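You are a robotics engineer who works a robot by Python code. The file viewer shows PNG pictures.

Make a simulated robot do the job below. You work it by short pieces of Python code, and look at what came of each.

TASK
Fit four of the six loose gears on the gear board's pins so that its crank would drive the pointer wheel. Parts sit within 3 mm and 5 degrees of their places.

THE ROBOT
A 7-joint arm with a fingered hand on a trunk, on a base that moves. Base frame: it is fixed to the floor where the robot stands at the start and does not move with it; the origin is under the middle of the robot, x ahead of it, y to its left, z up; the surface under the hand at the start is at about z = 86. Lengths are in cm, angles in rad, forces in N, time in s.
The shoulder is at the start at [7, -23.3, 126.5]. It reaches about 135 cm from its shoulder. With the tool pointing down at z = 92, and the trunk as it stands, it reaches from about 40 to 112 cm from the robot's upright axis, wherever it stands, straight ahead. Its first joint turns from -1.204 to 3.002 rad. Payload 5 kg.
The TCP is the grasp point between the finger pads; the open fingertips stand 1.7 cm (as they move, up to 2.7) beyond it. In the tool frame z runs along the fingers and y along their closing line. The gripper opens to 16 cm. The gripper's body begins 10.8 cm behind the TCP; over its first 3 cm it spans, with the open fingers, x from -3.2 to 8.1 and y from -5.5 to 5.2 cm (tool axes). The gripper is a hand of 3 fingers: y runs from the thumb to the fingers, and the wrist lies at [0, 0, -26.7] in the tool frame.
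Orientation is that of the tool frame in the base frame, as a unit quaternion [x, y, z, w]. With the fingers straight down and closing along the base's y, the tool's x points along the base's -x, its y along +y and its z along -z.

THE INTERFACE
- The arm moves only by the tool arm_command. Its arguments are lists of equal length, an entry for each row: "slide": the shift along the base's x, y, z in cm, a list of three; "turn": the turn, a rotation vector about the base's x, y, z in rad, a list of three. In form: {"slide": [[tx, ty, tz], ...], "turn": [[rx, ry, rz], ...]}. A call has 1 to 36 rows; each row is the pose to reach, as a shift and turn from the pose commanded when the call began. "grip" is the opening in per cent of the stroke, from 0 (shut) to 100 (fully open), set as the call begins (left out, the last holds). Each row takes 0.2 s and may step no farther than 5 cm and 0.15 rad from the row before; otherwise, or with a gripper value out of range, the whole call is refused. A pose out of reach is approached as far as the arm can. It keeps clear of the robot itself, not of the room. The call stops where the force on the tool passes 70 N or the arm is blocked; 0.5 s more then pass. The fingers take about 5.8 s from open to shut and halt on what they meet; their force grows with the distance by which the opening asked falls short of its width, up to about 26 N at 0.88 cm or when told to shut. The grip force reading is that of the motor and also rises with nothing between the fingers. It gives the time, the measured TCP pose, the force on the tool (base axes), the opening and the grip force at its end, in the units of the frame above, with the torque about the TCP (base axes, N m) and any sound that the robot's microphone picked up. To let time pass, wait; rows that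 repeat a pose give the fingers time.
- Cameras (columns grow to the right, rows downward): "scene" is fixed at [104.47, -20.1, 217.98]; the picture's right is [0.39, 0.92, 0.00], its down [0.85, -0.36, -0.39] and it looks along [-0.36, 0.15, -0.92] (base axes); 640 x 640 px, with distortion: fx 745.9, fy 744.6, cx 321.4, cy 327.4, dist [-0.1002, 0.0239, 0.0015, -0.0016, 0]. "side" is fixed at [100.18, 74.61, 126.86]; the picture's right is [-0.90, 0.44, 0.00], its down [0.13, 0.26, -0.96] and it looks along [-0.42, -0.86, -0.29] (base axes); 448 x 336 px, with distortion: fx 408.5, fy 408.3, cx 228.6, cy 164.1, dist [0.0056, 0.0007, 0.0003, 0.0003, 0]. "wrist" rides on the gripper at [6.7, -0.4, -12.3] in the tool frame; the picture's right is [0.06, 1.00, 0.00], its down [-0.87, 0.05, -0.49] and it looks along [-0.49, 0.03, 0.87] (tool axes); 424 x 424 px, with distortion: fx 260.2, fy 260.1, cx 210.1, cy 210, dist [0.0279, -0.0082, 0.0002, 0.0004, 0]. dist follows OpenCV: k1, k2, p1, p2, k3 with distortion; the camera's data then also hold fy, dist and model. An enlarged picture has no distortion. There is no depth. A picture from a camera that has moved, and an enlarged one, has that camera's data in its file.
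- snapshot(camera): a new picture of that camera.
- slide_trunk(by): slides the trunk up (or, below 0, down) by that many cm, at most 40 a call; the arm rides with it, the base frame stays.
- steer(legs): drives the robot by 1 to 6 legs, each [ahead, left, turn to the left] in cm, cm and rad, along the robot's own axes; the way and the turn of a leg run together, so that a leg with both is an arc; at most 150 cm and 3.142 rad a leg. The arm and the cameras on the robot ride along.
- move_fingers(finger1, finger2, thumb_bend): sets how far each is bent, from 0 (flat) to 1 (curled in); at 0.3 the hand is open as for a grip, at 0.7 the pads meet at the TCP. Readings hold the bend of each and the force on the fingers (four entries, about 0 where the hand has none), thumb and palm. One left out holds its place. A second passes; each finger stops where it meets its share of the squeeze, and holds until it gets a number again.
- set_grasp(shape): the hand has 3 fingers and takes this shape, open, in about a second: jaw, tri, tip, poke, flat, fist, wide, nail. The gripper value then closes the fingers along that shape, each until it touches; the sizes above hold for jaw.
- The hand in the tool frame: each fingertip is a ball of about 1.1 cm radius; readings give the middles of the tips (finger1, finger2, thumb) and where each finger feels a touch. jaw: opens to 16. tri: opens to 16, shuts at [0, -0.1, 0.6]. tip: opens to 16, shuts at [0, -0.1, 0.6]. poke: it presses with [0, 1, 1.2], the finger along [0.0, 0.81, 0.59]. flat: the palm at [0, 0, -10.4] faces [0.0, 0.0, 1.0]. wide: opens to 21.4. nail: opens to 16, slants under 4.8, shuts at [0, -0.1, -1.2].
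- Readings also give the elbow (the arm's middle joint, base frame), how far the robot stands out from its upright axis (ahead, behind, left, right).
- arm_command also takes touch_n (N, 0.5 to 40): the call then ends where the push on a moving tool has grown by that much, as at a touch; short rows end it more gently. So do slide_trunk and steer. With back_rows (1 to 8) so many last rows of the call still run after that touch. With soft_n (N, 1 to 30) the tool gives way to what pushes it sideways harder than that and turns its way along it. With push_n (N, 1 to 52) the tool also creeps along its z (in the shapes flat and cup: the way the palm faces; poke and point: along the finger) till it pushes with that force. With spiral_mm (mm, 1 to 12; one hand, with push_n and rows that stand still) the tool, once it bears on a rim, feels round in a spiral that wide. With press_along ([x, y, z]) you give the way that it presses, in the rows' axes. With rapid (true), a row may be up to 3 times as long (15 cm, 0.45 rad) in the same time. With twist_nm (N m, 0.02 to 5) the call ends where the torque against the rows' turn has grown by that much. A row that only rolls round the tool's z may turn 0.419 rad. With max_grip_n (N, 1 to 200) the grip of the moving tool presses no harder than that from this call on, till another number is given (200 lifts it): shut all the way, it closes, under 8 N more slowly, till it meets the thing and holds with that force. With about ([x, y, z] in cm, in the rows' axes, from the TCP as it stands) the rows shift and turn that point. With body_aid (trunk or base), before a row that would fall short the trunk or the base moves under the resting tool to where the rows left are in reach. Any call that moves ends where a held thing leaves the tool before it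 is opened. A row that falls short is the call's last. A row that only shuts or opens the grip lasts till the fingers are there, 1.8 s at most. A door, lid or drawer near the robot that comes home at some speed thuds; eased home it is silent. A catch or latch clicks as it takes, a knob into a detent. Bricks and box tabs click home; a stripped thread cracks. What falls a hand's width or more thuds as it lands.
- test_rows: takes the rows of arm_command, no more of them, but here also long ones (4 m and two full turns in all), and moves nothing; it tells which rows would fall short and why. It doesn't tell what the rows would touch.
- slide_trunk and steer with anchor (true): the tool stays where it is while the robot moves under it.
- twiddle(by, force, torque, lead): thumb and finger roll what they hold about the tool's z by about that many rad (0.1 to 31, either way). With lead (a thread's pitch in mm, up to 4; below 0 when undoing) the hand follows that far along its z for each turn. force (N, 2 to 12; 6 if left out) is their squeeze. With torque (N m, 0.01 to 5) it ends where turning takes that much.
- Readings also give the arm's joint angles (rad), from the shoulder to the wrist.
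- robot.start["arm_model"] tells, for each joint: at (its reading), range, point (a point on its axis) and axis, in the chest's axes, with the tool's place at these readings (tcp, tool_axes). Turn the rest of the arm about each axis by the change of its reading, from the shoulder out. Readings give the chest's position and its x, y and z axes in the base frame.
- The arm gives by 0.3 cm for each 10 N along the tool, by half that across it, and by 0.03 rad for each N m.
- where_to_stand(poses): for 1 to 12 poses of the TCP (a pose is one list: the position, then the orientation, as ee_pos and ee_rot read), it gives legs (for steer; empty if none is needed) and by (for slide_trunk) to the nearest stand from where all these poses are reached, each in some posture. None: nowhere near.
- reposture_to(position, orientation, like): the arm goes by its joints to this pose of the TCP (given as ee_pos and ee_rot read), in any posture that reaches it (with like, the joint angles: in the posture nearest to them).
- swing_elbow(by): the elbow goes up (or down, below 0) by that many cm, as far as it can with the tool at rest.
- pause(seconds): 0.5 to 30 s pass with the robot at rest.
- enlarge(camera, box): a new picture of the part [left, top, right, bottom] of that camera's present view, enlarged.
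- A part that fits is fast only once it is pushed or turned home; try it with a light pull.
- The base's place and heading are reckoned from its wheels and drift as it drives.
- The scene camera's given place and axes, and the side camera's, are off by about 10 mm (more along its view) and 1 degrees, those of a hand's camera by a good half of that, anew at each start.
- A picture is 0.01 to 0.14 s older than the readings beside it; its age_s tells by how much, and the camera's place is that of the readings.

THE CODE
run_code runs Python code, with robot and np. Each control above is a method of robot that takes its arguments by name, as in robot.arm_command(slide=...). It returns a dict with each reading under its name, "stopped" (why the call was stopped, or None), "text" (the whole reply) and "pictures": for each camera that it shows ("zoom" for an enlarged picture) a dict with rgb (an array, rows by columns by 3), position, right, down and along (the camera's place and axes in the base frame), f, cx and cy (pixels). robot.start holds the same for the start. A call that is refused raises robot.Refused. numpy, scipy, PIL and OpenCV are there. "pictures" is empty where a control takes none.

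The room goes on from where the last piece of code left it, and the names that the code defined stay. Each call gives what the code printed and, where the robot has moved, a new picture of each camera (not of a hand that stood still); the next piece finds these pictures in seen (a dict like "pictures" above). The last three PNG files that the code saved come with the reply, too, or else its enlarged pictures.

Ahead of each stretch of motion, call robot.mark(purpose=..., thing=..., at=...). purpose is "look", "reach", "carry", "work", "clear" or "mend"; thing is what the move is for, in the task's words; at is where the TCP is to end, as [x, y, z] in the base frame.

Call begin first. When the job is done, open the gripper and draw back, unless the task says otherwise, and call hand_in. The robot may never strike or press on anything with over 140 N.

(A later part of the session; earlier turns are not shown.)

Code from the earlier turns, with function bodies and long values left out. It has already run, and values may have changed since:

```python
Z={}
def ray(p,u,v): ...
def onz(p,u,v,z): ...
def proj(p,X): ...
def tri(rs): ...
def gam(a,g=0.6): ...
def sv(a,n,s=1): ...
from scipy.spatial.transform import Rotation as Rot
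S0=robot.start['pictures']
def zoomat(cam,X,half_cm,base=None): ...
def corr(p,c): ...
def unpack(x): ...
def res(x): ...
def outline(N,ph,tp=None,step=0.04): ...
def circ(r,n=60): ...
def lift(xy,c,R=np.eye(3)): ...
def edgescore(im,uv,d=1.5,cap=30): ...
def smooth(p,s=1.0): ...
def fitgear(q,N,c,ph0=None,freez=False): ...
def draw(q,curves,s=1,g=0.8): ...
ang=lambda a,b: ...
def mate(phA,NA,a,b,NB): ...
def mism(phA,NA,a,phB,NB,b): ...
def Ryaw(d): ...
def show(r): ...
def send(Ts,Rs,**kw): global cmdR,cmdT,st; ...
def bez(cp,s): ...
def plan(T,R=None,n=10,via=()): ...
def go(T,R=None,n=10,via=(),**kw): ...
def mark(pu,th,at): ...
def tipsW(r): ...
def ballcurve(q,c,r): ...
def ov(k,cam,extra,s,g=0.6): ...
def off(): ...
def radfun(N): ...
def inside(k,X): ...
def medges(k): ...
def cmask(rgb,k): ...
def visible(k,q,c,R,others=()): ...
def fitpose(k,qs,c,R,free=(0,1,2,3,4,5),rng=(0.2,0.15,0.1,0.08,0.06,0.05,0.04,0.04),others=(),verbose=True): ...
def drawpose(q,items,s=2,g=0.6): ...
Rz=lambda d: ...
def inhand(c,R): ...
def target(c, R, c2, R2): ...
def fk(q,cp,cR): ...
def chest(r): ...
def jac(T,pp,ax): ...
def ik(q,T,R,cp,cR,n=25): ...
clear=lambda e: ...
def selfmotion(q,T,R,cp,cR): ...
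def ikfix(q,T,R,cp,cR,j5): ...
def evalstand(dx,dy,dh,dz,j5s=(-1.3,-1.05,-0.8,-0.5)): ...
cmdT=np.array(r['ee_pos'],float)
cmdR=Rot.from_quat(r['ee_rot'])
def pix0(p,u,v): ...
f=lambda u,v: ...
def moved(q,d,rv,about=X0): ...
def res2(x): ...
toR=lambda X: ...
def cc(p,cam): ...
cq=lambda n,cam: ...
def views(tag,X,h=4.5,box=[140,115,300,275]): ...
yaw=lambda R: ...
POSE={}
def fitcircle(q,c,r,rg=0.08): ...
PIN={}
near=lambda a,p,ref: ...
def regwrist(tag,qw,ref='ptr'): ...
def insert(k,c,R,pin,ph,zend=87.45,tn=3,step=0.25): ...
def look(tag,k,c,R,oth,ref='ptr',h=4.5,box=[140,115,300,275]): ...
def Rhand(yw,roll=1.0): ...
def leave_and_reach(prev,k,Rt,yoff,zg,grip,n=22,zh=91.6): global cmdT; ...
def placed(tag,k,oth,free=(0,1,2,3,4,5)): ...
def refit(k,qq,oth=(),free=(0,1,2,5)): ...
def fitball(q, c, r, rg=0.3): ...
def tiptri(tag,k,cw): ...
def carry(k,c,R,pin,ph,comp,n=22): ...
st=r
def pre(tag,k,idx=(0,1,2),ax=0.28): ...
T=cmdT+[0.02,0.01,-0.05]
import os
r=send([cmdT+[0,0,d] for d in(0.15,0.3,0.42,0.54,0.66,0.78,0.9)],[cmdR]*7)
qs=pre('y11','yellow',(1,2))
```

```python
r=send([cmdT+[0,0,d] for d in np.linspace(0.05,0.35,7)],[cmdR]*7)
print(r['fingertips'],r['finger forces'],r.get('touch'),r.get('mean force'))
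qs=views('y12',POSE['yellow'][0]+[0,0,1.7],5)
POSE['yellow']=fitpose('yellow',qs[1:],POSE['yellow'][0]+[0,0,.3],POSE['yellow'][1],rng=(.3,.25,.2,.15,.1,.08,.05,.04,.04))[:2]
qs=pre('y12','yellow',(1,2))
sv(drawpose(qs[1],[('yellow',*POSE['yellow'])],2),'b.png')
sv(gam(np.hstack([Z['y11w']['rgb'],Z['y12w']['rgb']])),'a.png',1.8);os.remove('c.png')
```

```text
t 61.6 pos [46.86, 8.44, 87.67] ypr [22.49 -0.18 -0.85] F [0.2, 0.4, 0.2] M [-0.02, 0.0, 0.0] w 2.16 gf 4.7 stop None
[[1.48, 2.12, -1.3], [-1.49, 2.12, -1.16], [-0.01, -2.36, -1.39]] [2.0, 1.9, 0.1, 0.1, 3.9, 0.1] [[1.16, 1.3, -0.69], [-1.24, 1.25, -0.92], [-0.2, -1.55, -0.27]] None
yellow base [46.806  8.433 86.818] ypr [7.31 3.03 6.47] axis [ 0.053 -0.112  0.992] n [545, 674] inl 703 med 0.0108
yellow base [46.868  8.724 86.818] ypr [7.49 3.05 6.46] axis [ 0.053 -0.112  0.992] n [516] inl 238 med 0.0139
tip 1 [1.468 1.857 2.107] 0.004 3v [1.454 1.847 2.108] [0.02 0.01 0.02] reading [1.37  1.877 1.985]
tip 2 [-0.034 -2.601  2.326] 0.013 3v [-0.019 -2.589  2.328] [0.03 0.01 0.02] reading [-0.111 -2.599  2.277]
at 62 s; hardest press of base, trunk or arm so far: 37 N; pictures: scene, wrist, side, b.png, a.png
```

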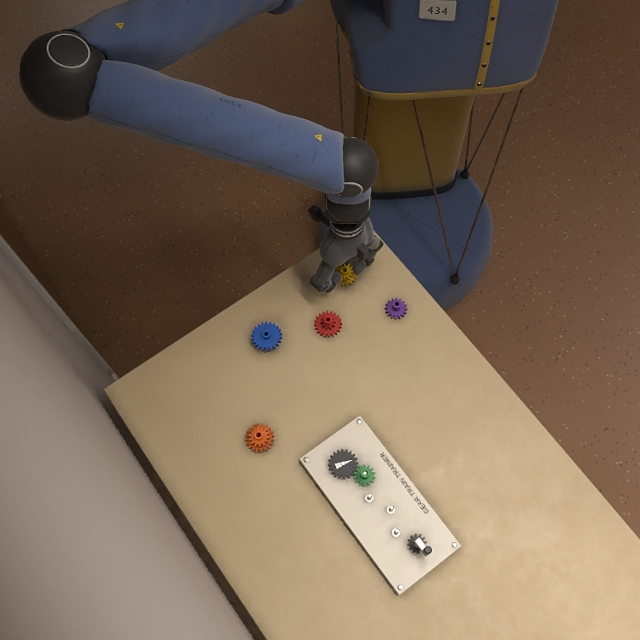

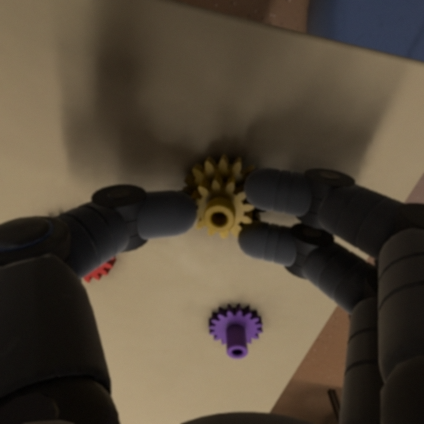

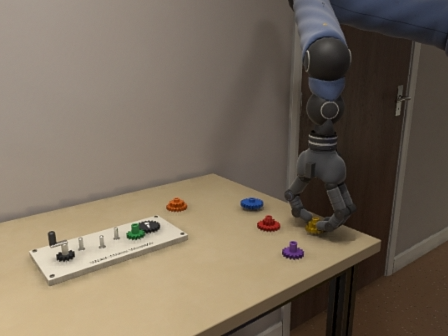

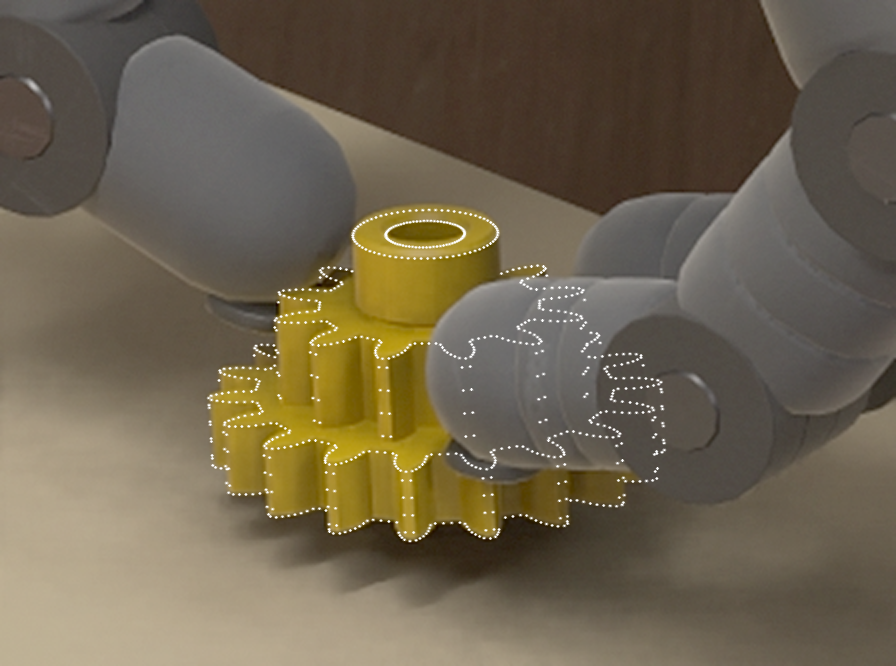

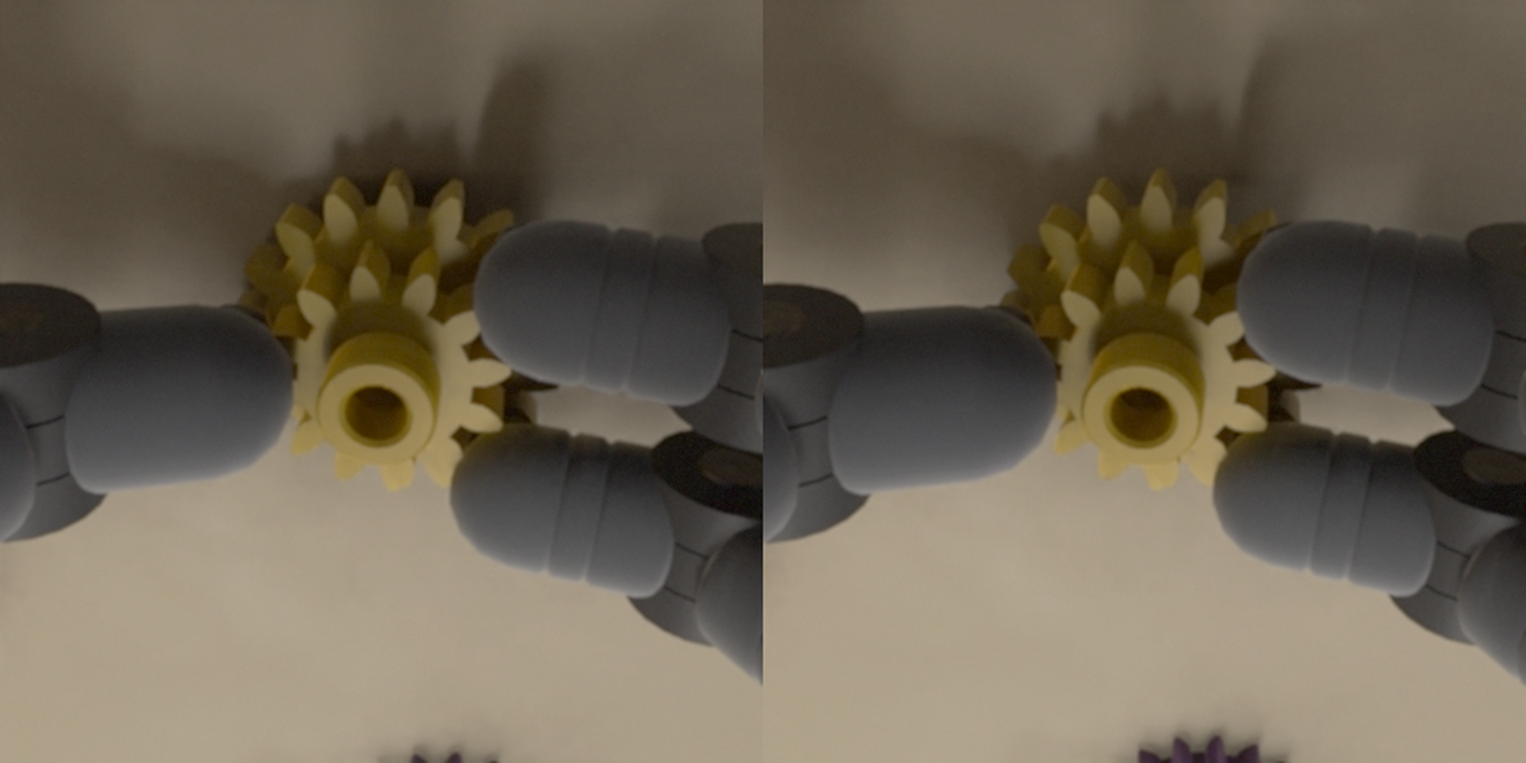

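```python
yt=8.18-20
c,R=POSE['yellow']
carry('yellow',c,R,PIN['P3'],yt,[0.03,-0.25,0.05],n=24)
if not st['stopped']:
    c,R,cf,Rf,qs=look('y13','yellow',np.r_[PIN['P3'],90.3],Rz(yt),['ptr','green'],h=5,box=[130,120,310,300])
```

```text
every row is in reach
fingertips at the last pose, as now bent (base frame): [[87.2, -2.4, 92.1], [90.2, -2.2, 92.1], [89.0, -6.7, 92.9]]
[[46.8, 8.4, 87.1], [46.8, 8.4, 87.8], [47.0, 8.4, 88.9], [47.6, 8.2, 90.2], [49.0, 7.7, 91.3], [50.9, 7.1, 92.0], [53.1, 6.4, 92.5], [55.6, 5.7, 92.8], [58.2, 4.9, 93.1], [60.9, 4.0, 93.2], [63.7, 3.1, 93.3], [66.6, 2.2, 93.3], [69.5, 1.3, 93.3], [72.3, 0.5, 93.3], [75.0, -0.4, 93.2], [77.7, -1.2, 93.0], [80.1, -2.0, 92.9], [82.4, -2.6, 92.7], [84.4, -3.3, 92.4], [86.1, -3.8, 92.1], [87.5, -4.2, 91.7], [88.5, -4.5, 91.2], [88.8, -4.6, 90.6], [88.8, -4.6, 90.3]]
t 66.8 pos [88.83, -4.52, 91.13] ypr [ 3.24 -0.36 -7.7 ] F [0.3, -0.4, -0.4] M [-0.01, 0.02, 0.0] w 2.16 gf 5.1 stop None
[2.0, 1.9, 0.0, 0.0, 4.0, 0.0] [[1.15, 1.35, -0.8], [-1.17, 1.18, -0.91], [-0.11, -1.59, -0.31]] clear 27.608199999999997
ptr base [81.542 -6.447 87.443] ypr [-0.53  0.   -0.  ] axis [0. 0. 1.] n [417] inl 242 med 0.0089
wrist shift [0.027 0.061 0.   ] 0.03
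yellow base [88.882 -4.337 90.173] ypr [-11.77   0.57  -0.42] axis [0.01  0.007 1.   ] n [612, 119, 202] inl 435 med 0.0144
yellow base [88.879 -4.333 90.15 ] ypr [-11.78   0.22   0.17] axis [ 0.004 -0.003  1.   ] n [118, 201] inl 181 med 0.0106
at 67 s; hardest press of base, trunk or arm so far: 37 N; pictures: scene, wrist, side, a.png, b.png, c.png
```

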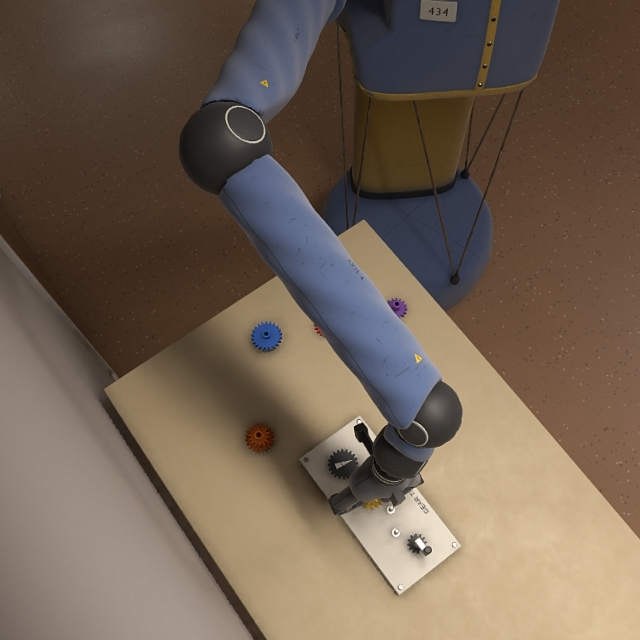

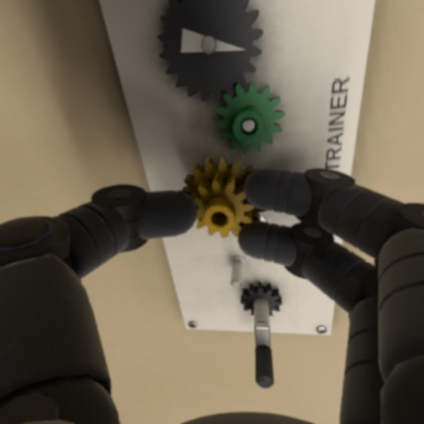

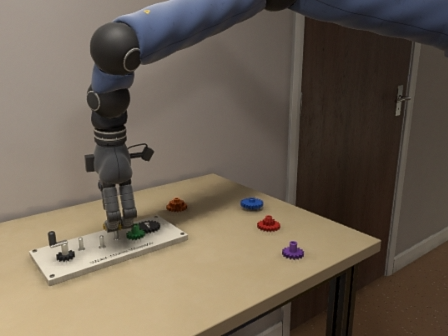

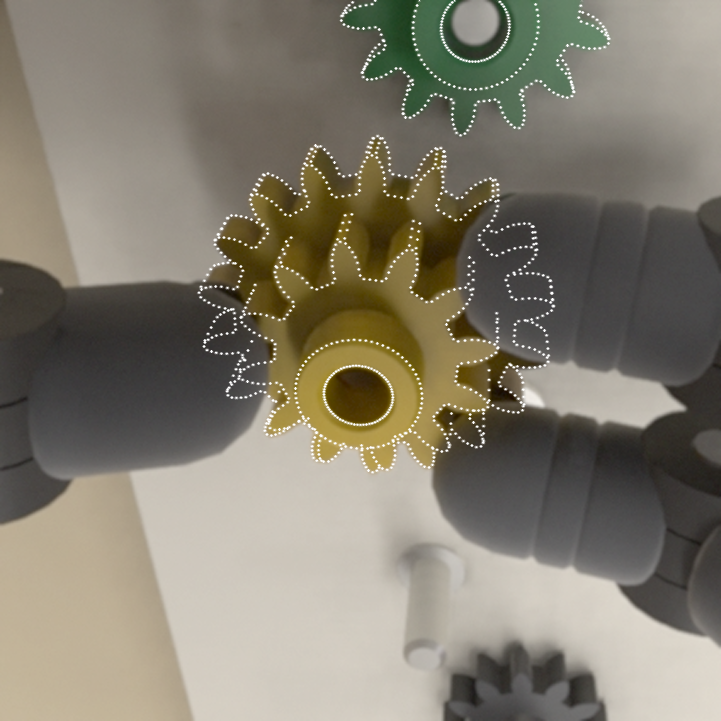

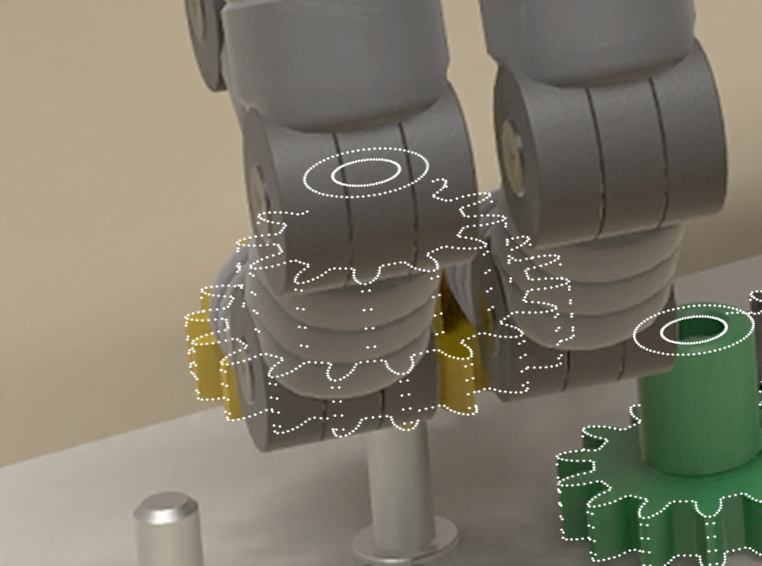

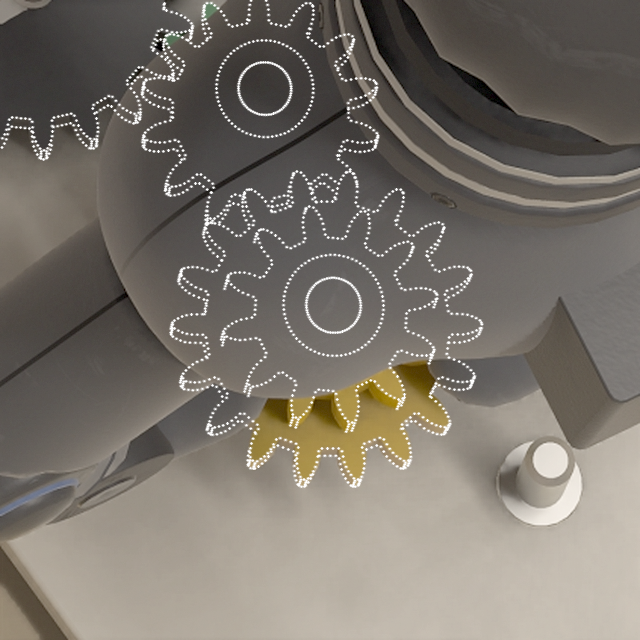

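```python
c=np.array([88.88,-4.335,90.16]);R=Rot.from_euler('zyx',[-11.78,0.35,-0.1],degrees=True)
r=insert('yellow',c,R,PIN['P3']+[-0.02,0],yt,zend=87.7)
print(r['finger forces'],r.get('touch'))
c,R,cf,Rf,qs=look('y14','yellow',np.r_[PIN['P3'],90.16+r['ee_pos'][2]-91.13],Rz(yt),['ptr','green'],h=5,box=[130,100,320,290])
```

```text
t 69.6 pos [88.85, -4.75, 88.76] ypr [ 3.37 -0.57 -7.93] F [-0.5, 1.0, 0.1] M [-0.01, 0.03, 0.0] w 2.15 gf 5.0 stop None
[1.9, 2.5, 0.1, 0.0, 3.8, 0.1] [[1.18, 1.33, -0.63], [-1.19, 1.18, -0.63], [0.0, -1.6, -0.31]]
ptr base [81.44  -6.379 87.443] ypr [-0.49  0.   -0.  ] axis [0. 0. 1.] n [389] inl 133 med 0.018
wrist shift [ 0.129 -0.007  0.   ] -0.02
yellow base [88.802 -4.418 87.628] ypr [-11.16  -1.35   1.55] axis [-0.024 -0.027  0.999] n [573, 108, 214] inl 416 med 0.0131
yellow base [88.813 -4.425 87.738] ypr [-11.43  -1.22   1.05] axis [-0.021 -0.018  1.   ] n [122, 216] inl 208 med 0.0098
at 70 s; hardest press of base, trunk or arm so far: 37 N; pictures: scene, wrist, side, a.png, b.png, c.png
```

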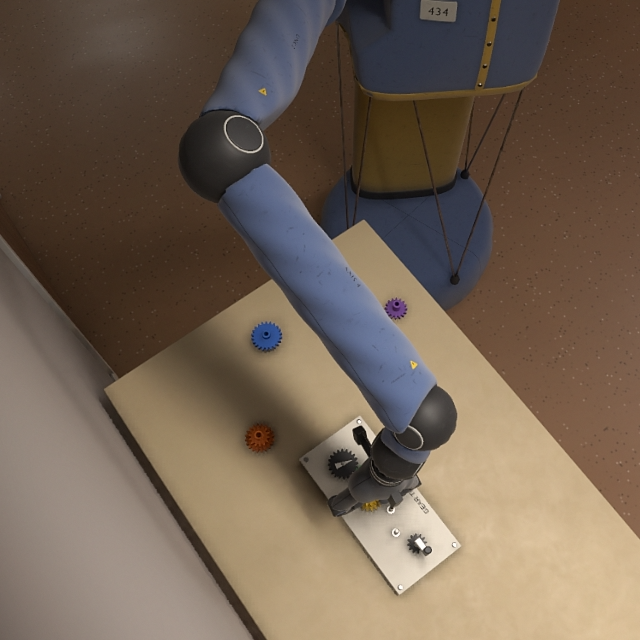

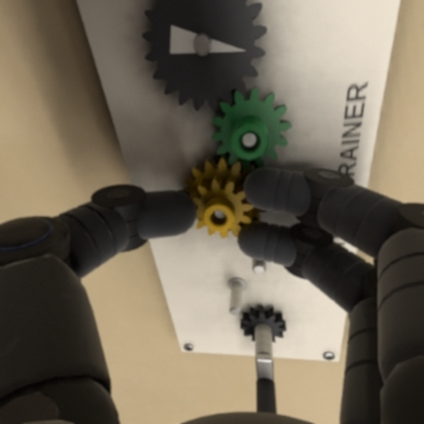

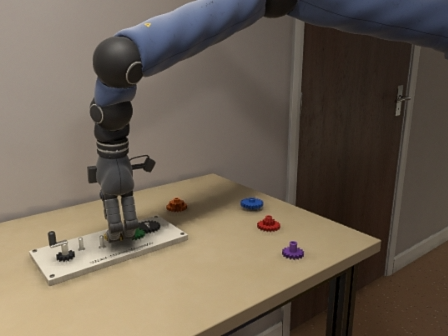

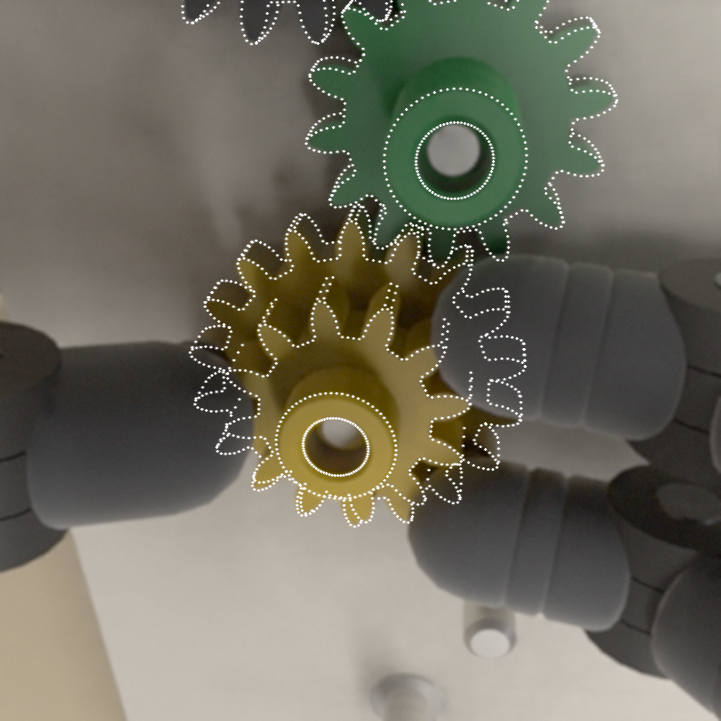

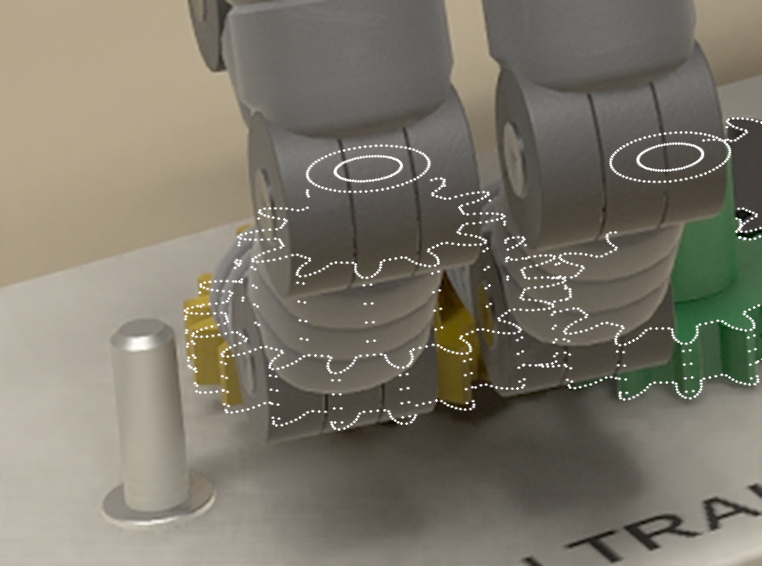

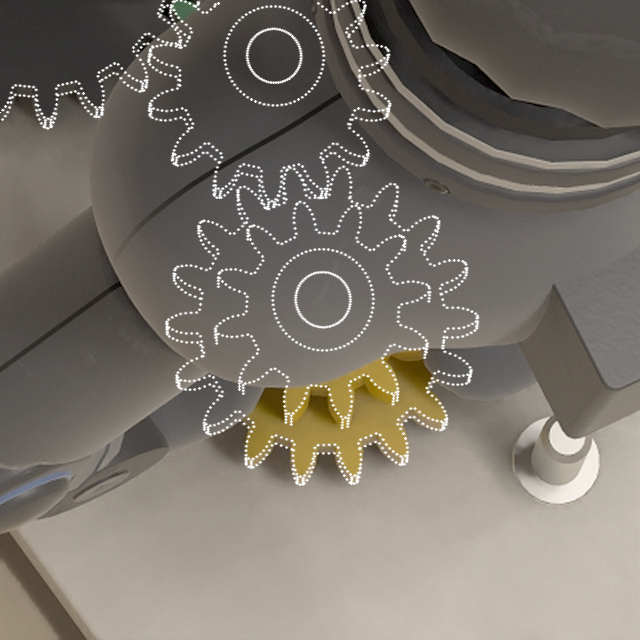

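```python
pv=np.r_[PIN['P3']+[0.02,0.1],0]
Ts=[];Rs=[]
for a in (0.15,0.45,0.8,1.0):
    dR=Rz(10*a);Ts.append(pv+dR.apply(cmdT-pv)+[0,0,-0.16*a]);Rs.append(dR*cmdR)
mark('work','yellow gear',Ts[-1])
r=send(Ts,Rs,touch_n=4);print(r['finger forces'],r.get('touch'))
if not r['stopped']:
    mark('clear','yellow gear',cmdT+[0,0,5])
    r=send([cmdT],[cmdR],grip=20);print(r['finger forces'],r.get('touch'))
qs=views('y15',np.r_[PIN['P3'],88.3],5,box=[130,100,320,290])
c,R,_=fitpose('yellow',qs[1:],np.r_[PIN['P3'],87.45],Rz(-1.4))
for q,n,s in zip(qs,'abc',(1.7,1.7,1)): sv(drawpose(q,[('yellow',c,R)] if n!='a' else [],s),n+'.png')
```

```text
t 70.8 pos [88.8, -4.61, 88.5] ypr [13.04 -0.51 -7.68] F [-0.7, 0.7, -1.0] M [-0.04, 0.02, 0.0] w 2.11 gf 5.2 stop None
[2.1, 2.3, 0.1, 0.0, 4.1, 0.0] [[1.08, 1.21, -0.61], [-1.15, 1.22, -0.77], [0.0, -1.58, -0.25]]
t 71.9 pos [88.82, -4.61, 88.53] ypr [13.04 -0.51 -7.68] F [1.0, -0.4, -0.6] M [-0.01, 0.03, -0.03] w 3.06 gf 0.1 stop None
[0.0, 0.0, 0.0, 0.0, 0.1, 0.0] None
yellow base [88.788 -4.445 87.42 ] ypr [-2.45  0.14 -0.01] axis [0.002 0.    1.   ] n [310, 205] inl 314 med 0.0097
at 72 s; hardest press of base, trunk or arm so far: 37 N; pictures: scene, wrist, side, a.png, b.png, c.png
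```

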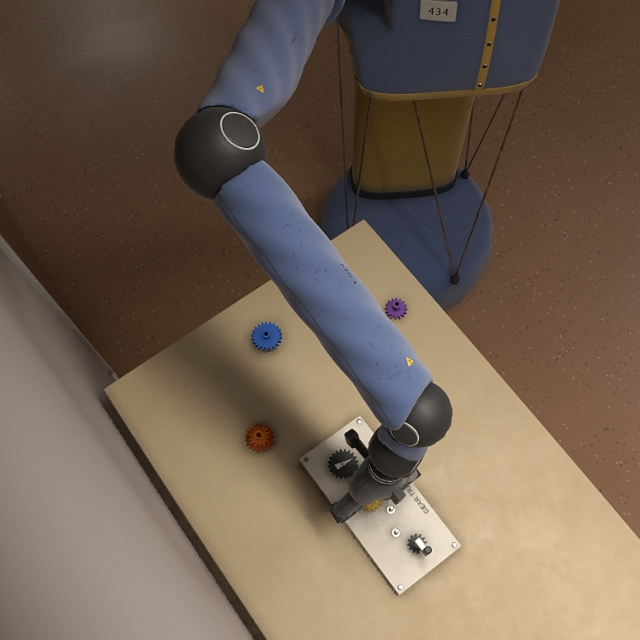

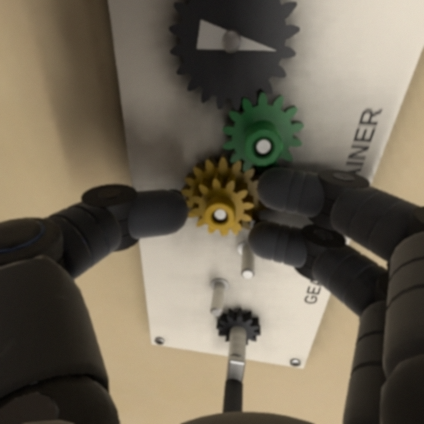

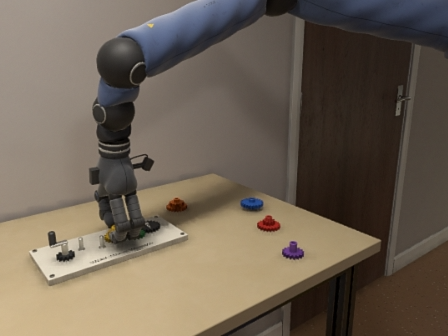

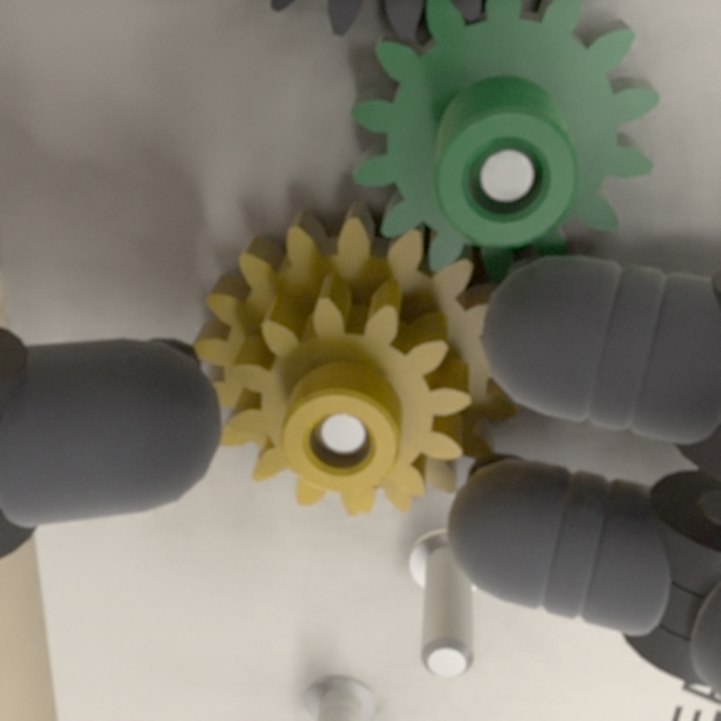

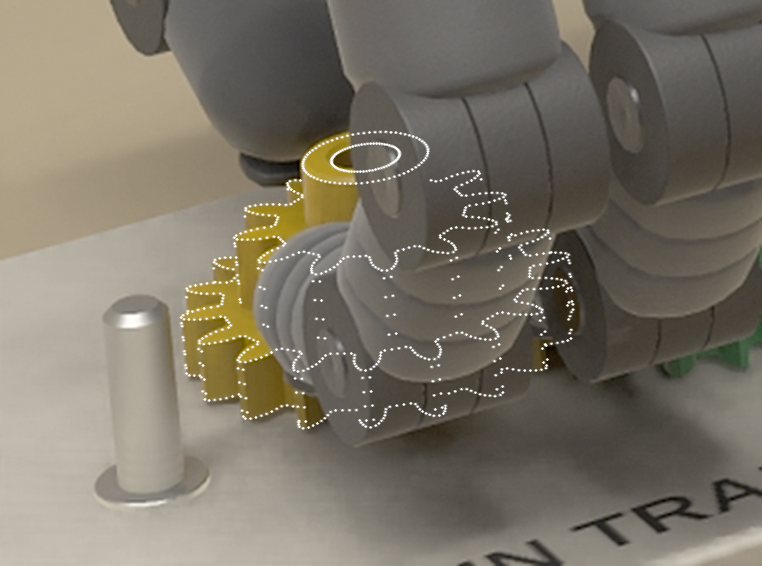

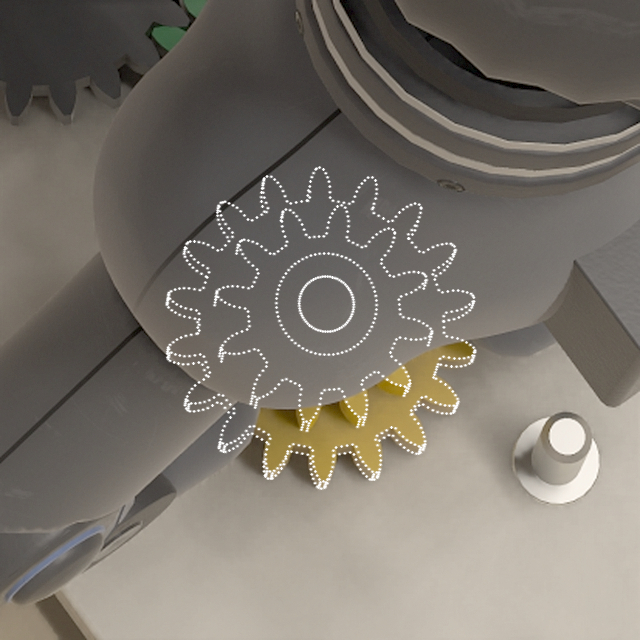

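```python
POSE['yellow']=(c,R)
def reach(k,Rt,Tg,dh,grip,n=24,up=3.0):
    global cmdT
    Th=Tg+[0,0,dh];T0_=cmdT.copy()
    Ts,_=plan(Th,Rt,n,via=[cmdT+[0,0,7],cmdT+[0,0,9],Th+[0,0,8],Th+[0,0,4]])
    rv=(Rt*cmdR.inv()).as_rotvec();u=np.clip((np.arange(1,n+1)-4)/(n-6),0,1);Rs=[Rot.from_rotvec(rv*a*a*(3-2*a))*cmdR for a in u]
    t=robot.test_rows(slide=[(t-cmdT).tolist() for t in Ts],turn=[(R*cmdR.inv()).as_rotvec().tolist() for R in Rs])['text'];print(t)
    q=np.array(st['joint angles']);cl=[]
    for T_,R_ in zip(Ts,Rs):
        q2,pp=ikfix(q,T_,R_,*chest(st),-1.4)
        if q2 is not None:q=q2;cl.append(clear(pp[3])-2)
    print('min elbow clearance',min(cl));print((np.array(Ts[:8])-T0_).round(1).tolist(),(np.array(Ts[-6:])-Tg).round(1).tolist())
    assert t.startswith('every row') and min(cl)>6
    mark('reach',k+' gear',Tg)
    r=send(Ts,Rs,grip=grip);print('clear',clear(r['elbow']),r['joint angles'])
Rt=Rhand(-0.71,-7.7);cg=POSE['red'][0]
Tg=np.r_[cg[:2],0]-Rt.apply([0,0.03,-1.2])+[0.05,0.25,0];Tg[2]=87.2
reach('red',Rt,Tg,2.4,18)
qs=pre('r1','red',(1,2),ax=0.2)
def state(tag,keys,h=9.5,ctr=None):
    ctr=np.r_[PIN['P3']+[1.5,1],88.3] if ctr is None else ctr
    for k in keys:
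        qq=[cc(zoomat(cam,POSE[k][0]+[0,0,1],4,cc(S0[cam],cam)),cam) for cam in('side','scene')]
        POSE[k]=refit(k,qq,[j for j in keys if j!=k],free=range(6) if k not in('ptr','crank') else (0,1,2,5))
    q=cc(zoomat('scene',ctr,h,cc(S0['scene'],'scene')),'scene');Z[tag]=q
    return drawpose(q,[(k,*POSE[k]) for k in keys],2,0.8)
sv(state('s1',['yellow','green','ptr','crank'],10.5),'c.png')
```

```text
every row is in reach
fingertips at the last pose, as now bent (base frame): [[53.7, 4.2, 90.3], [56.7, 4.1, 90.4], [55.2, -1.3, 91.2]]
min elbow clearance 13.100632502869114
[[-0.0, 0.0, 0.2], [-0.0, 0.0, 0.8], [-0.1, 0.0, 1.8], [-0.3, 0.1, 3.0], [-1.0, 0.2, 4.4], [-2.4, 0.4, 5.5], [-4.3, 0.8, 6.3], [-6.4, 1.2, 6.8]] [[2.1, -0.4, 6.2], [0.9, -0.2, 5.2], [0.2, -0.0, 4.1], [0.0, -0.0, 3.2], [0.0, -0.0, 2.6], [0.0, 0.0, 2.4]]
t 77.1 pos [55.28, 1.39, 89.56] ypr [-0.68 -0.16 -7.45] F [0.1, -0.6, 0.5] M [-0.01, -0.01, 0.03] w 2.97 gf 0.0 stop None
clear 16.651549999999997 [2.004, 0.798, -2.178, 2.192, -1.281, 0.005, 1.019]
red base [55.16   1.545 86.017] ypr [35.49  0.   -0.  ] axis [0. 0. 1.] n [791] inl 385 med 0.0134
tip 1 [1.594 2.542 4.419] 0.02 3v [1.599 2.54  4.415] [0.02 0.02 0.01] reading [1.639 2.511 4.409]
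tip 2 [ 0.173 -2.579  5.194] 0.007 3v [ 0.163 -2.573  5.204] [0.   0.02 0.02] reading [ 0.107 -2.619  5.126]
yellow base [88.794 -4.45  87.412] ypr [-2.69  0.14 -0.01] axis [0.002 0.    1.   ] n [788, 367] inl 626 med 0.0098
green base [84.836 -3.721 87.426] ypr [-30.95   0.23  -0.02] axis [0.004 0.    1.   ] n [492, 498] inl 523 med 0.0111
ptr base [81.576 -6.381 87.45 ] ypr [ 6.22  0.   -0.  ] axis [0. 0. 1.] n [446, 654] inl 614 med 0.0109
crank base [99.073  0.051 87.45 ] ypr [14.22  0.   -0.  ] axis [0. 0. 1.] n [294, 358] inl 360 med 0.0099
at 77 s; hardest press of base, trunk or arm so far: 37 N; pictures: scene, wrist, side, a.png, b.png, c.png
```

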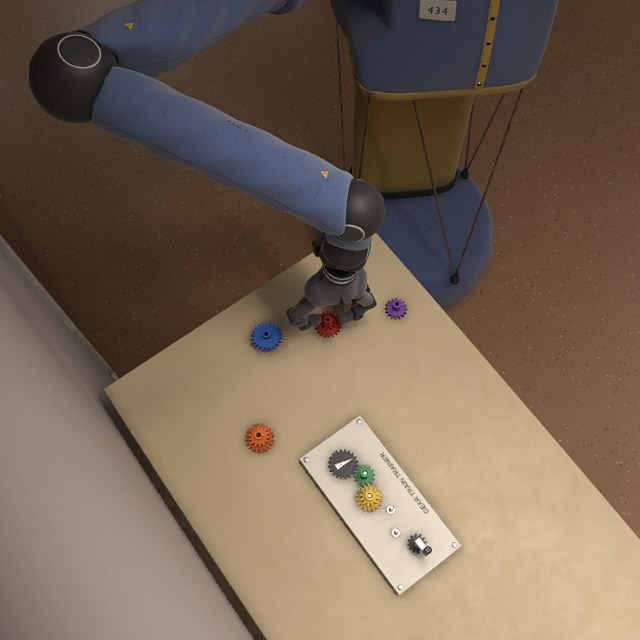

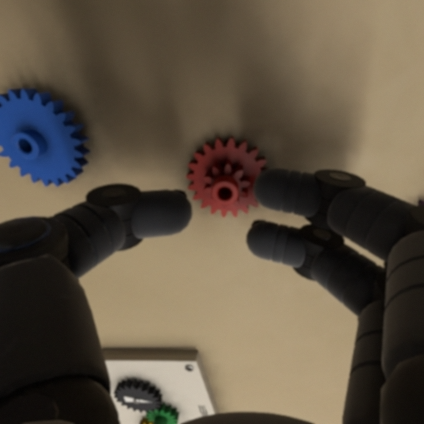

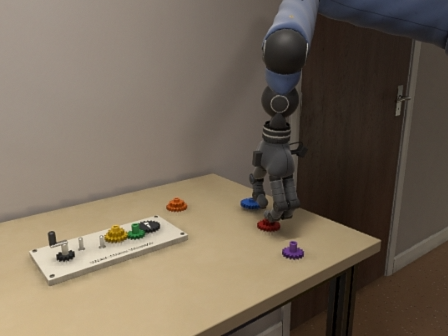

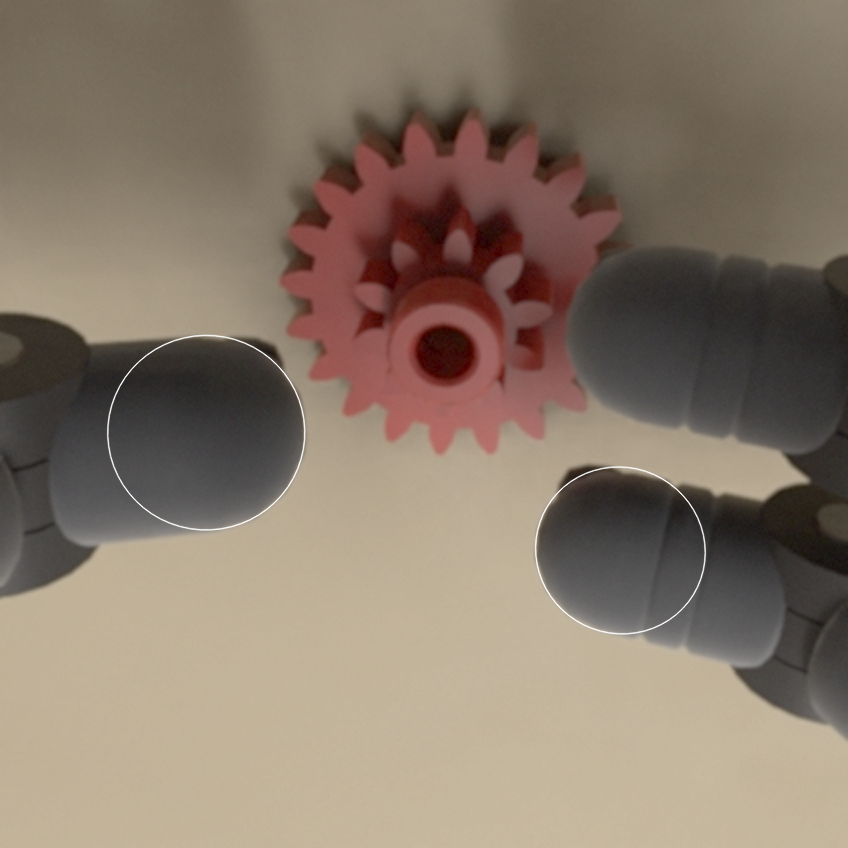

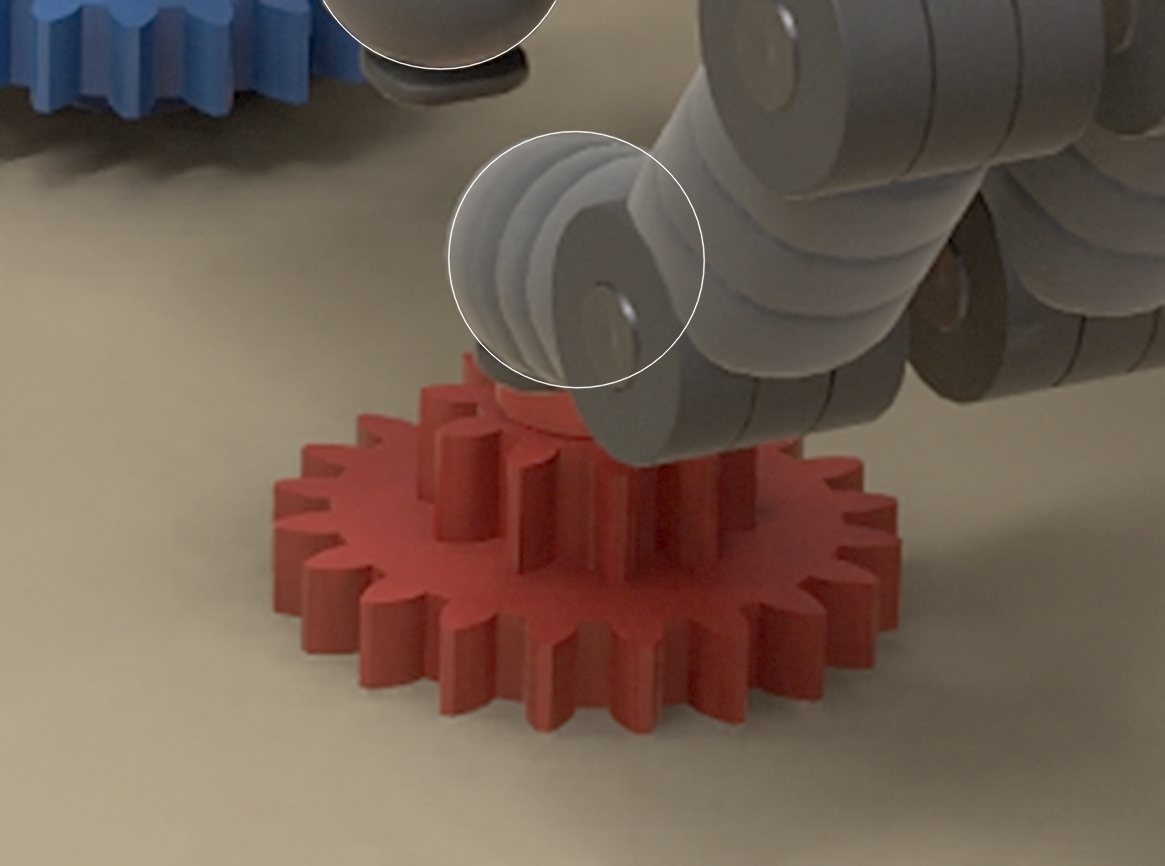

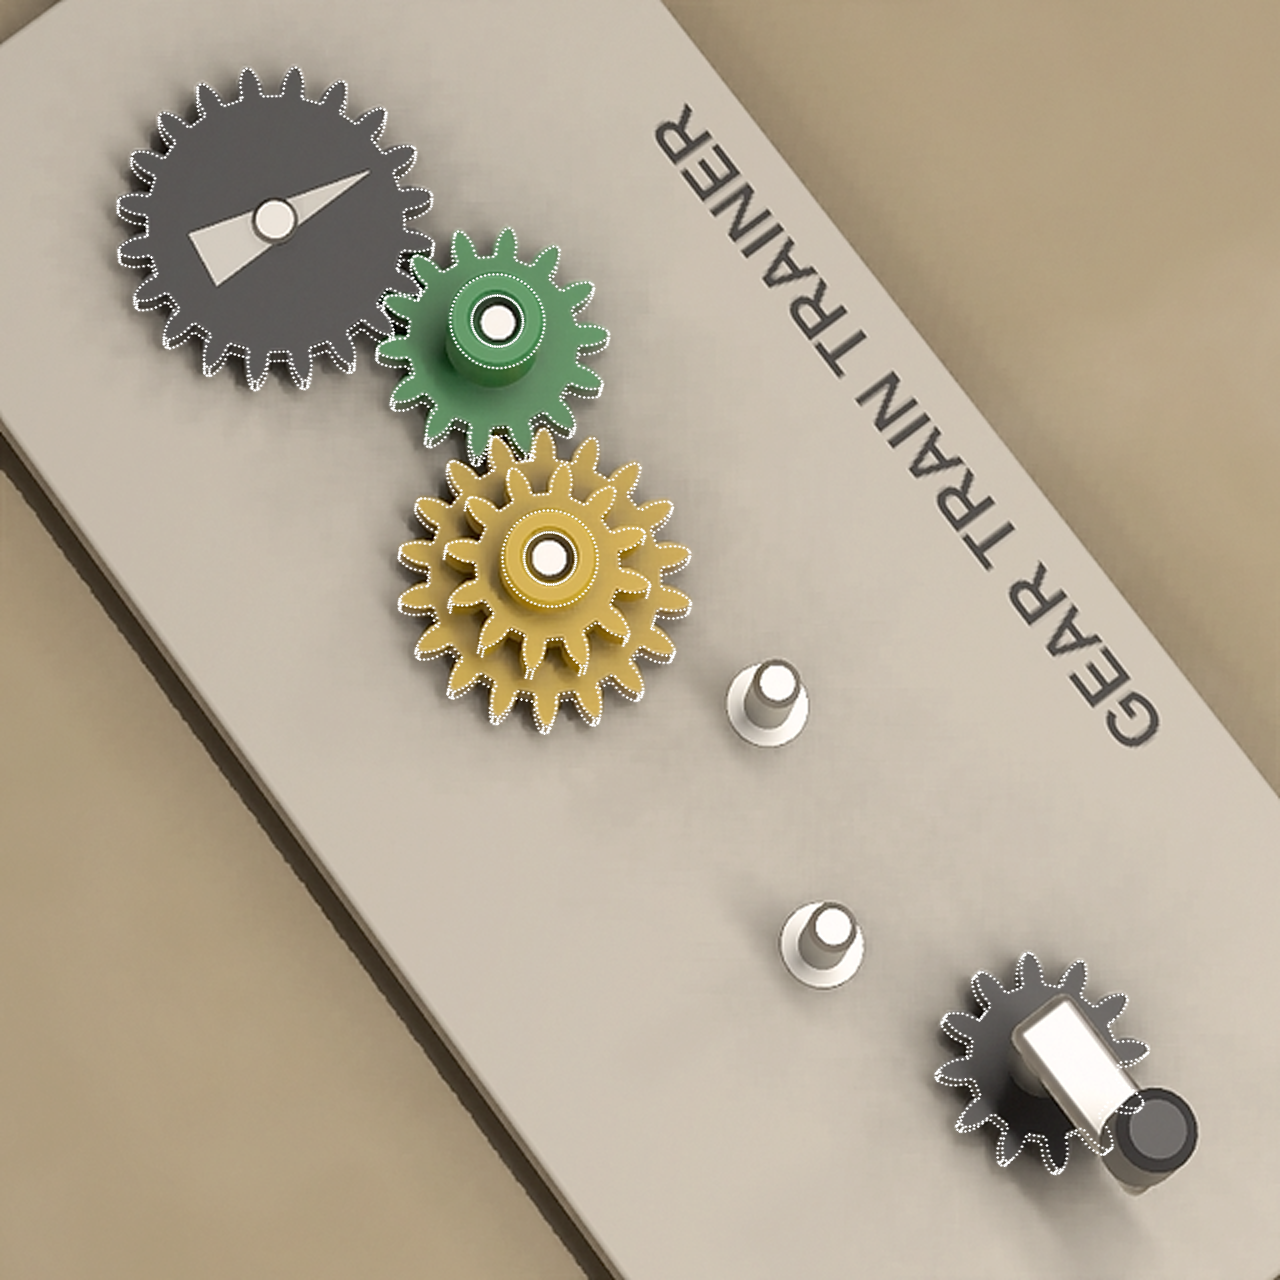

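```python
T=cmdT+[-0.11,-0.05,-2.52]
r=go(T,Rhand(-0.71,-7.5),n=7,via=[T+[0,0,1.5]],grip=15,touch_n=2.5)
print(r['finger forces'],r.get('touch'),cmdT)
qs=pre('r2','red',(1,2),ax=0.2)
```

```text
t 78.8 pos [55.02, 1.38, 86.92] ypr [-0.68 -0.16 -7.57] F [0.1, 0.7, 0.2] M [0.0, -0.01, -0.01] w 2.34 gf 0.1 stop None
[0.1, 0.1, 0.0, 0.1, 0.0, 0.0] None [55.061  1.364 87.08 ]
red base [55.197  1.531 86.017] ypr [35.33  0.   -0.  ] axis [0. 0. 1.] n [650] inl 302 med 0.0135
tip 1 [1.47  2.229 1.861] 0.0 3v [1.465 2.224 1.862] [0.01 0.   0.01] reading [1.303 2.31  1.599]
tip 2 [ 0.009 -2.318  2.6  ] 0.017 3v [ 0.004 -2.308  2.609] [0.02 0.02 0.01] reading [-0.17  -2.251  2.503]
at 79 s; hardest press of base, trunk or arm so far: 37 N; pictures: scene, wrist, side, a.png, b.png, c.png
```

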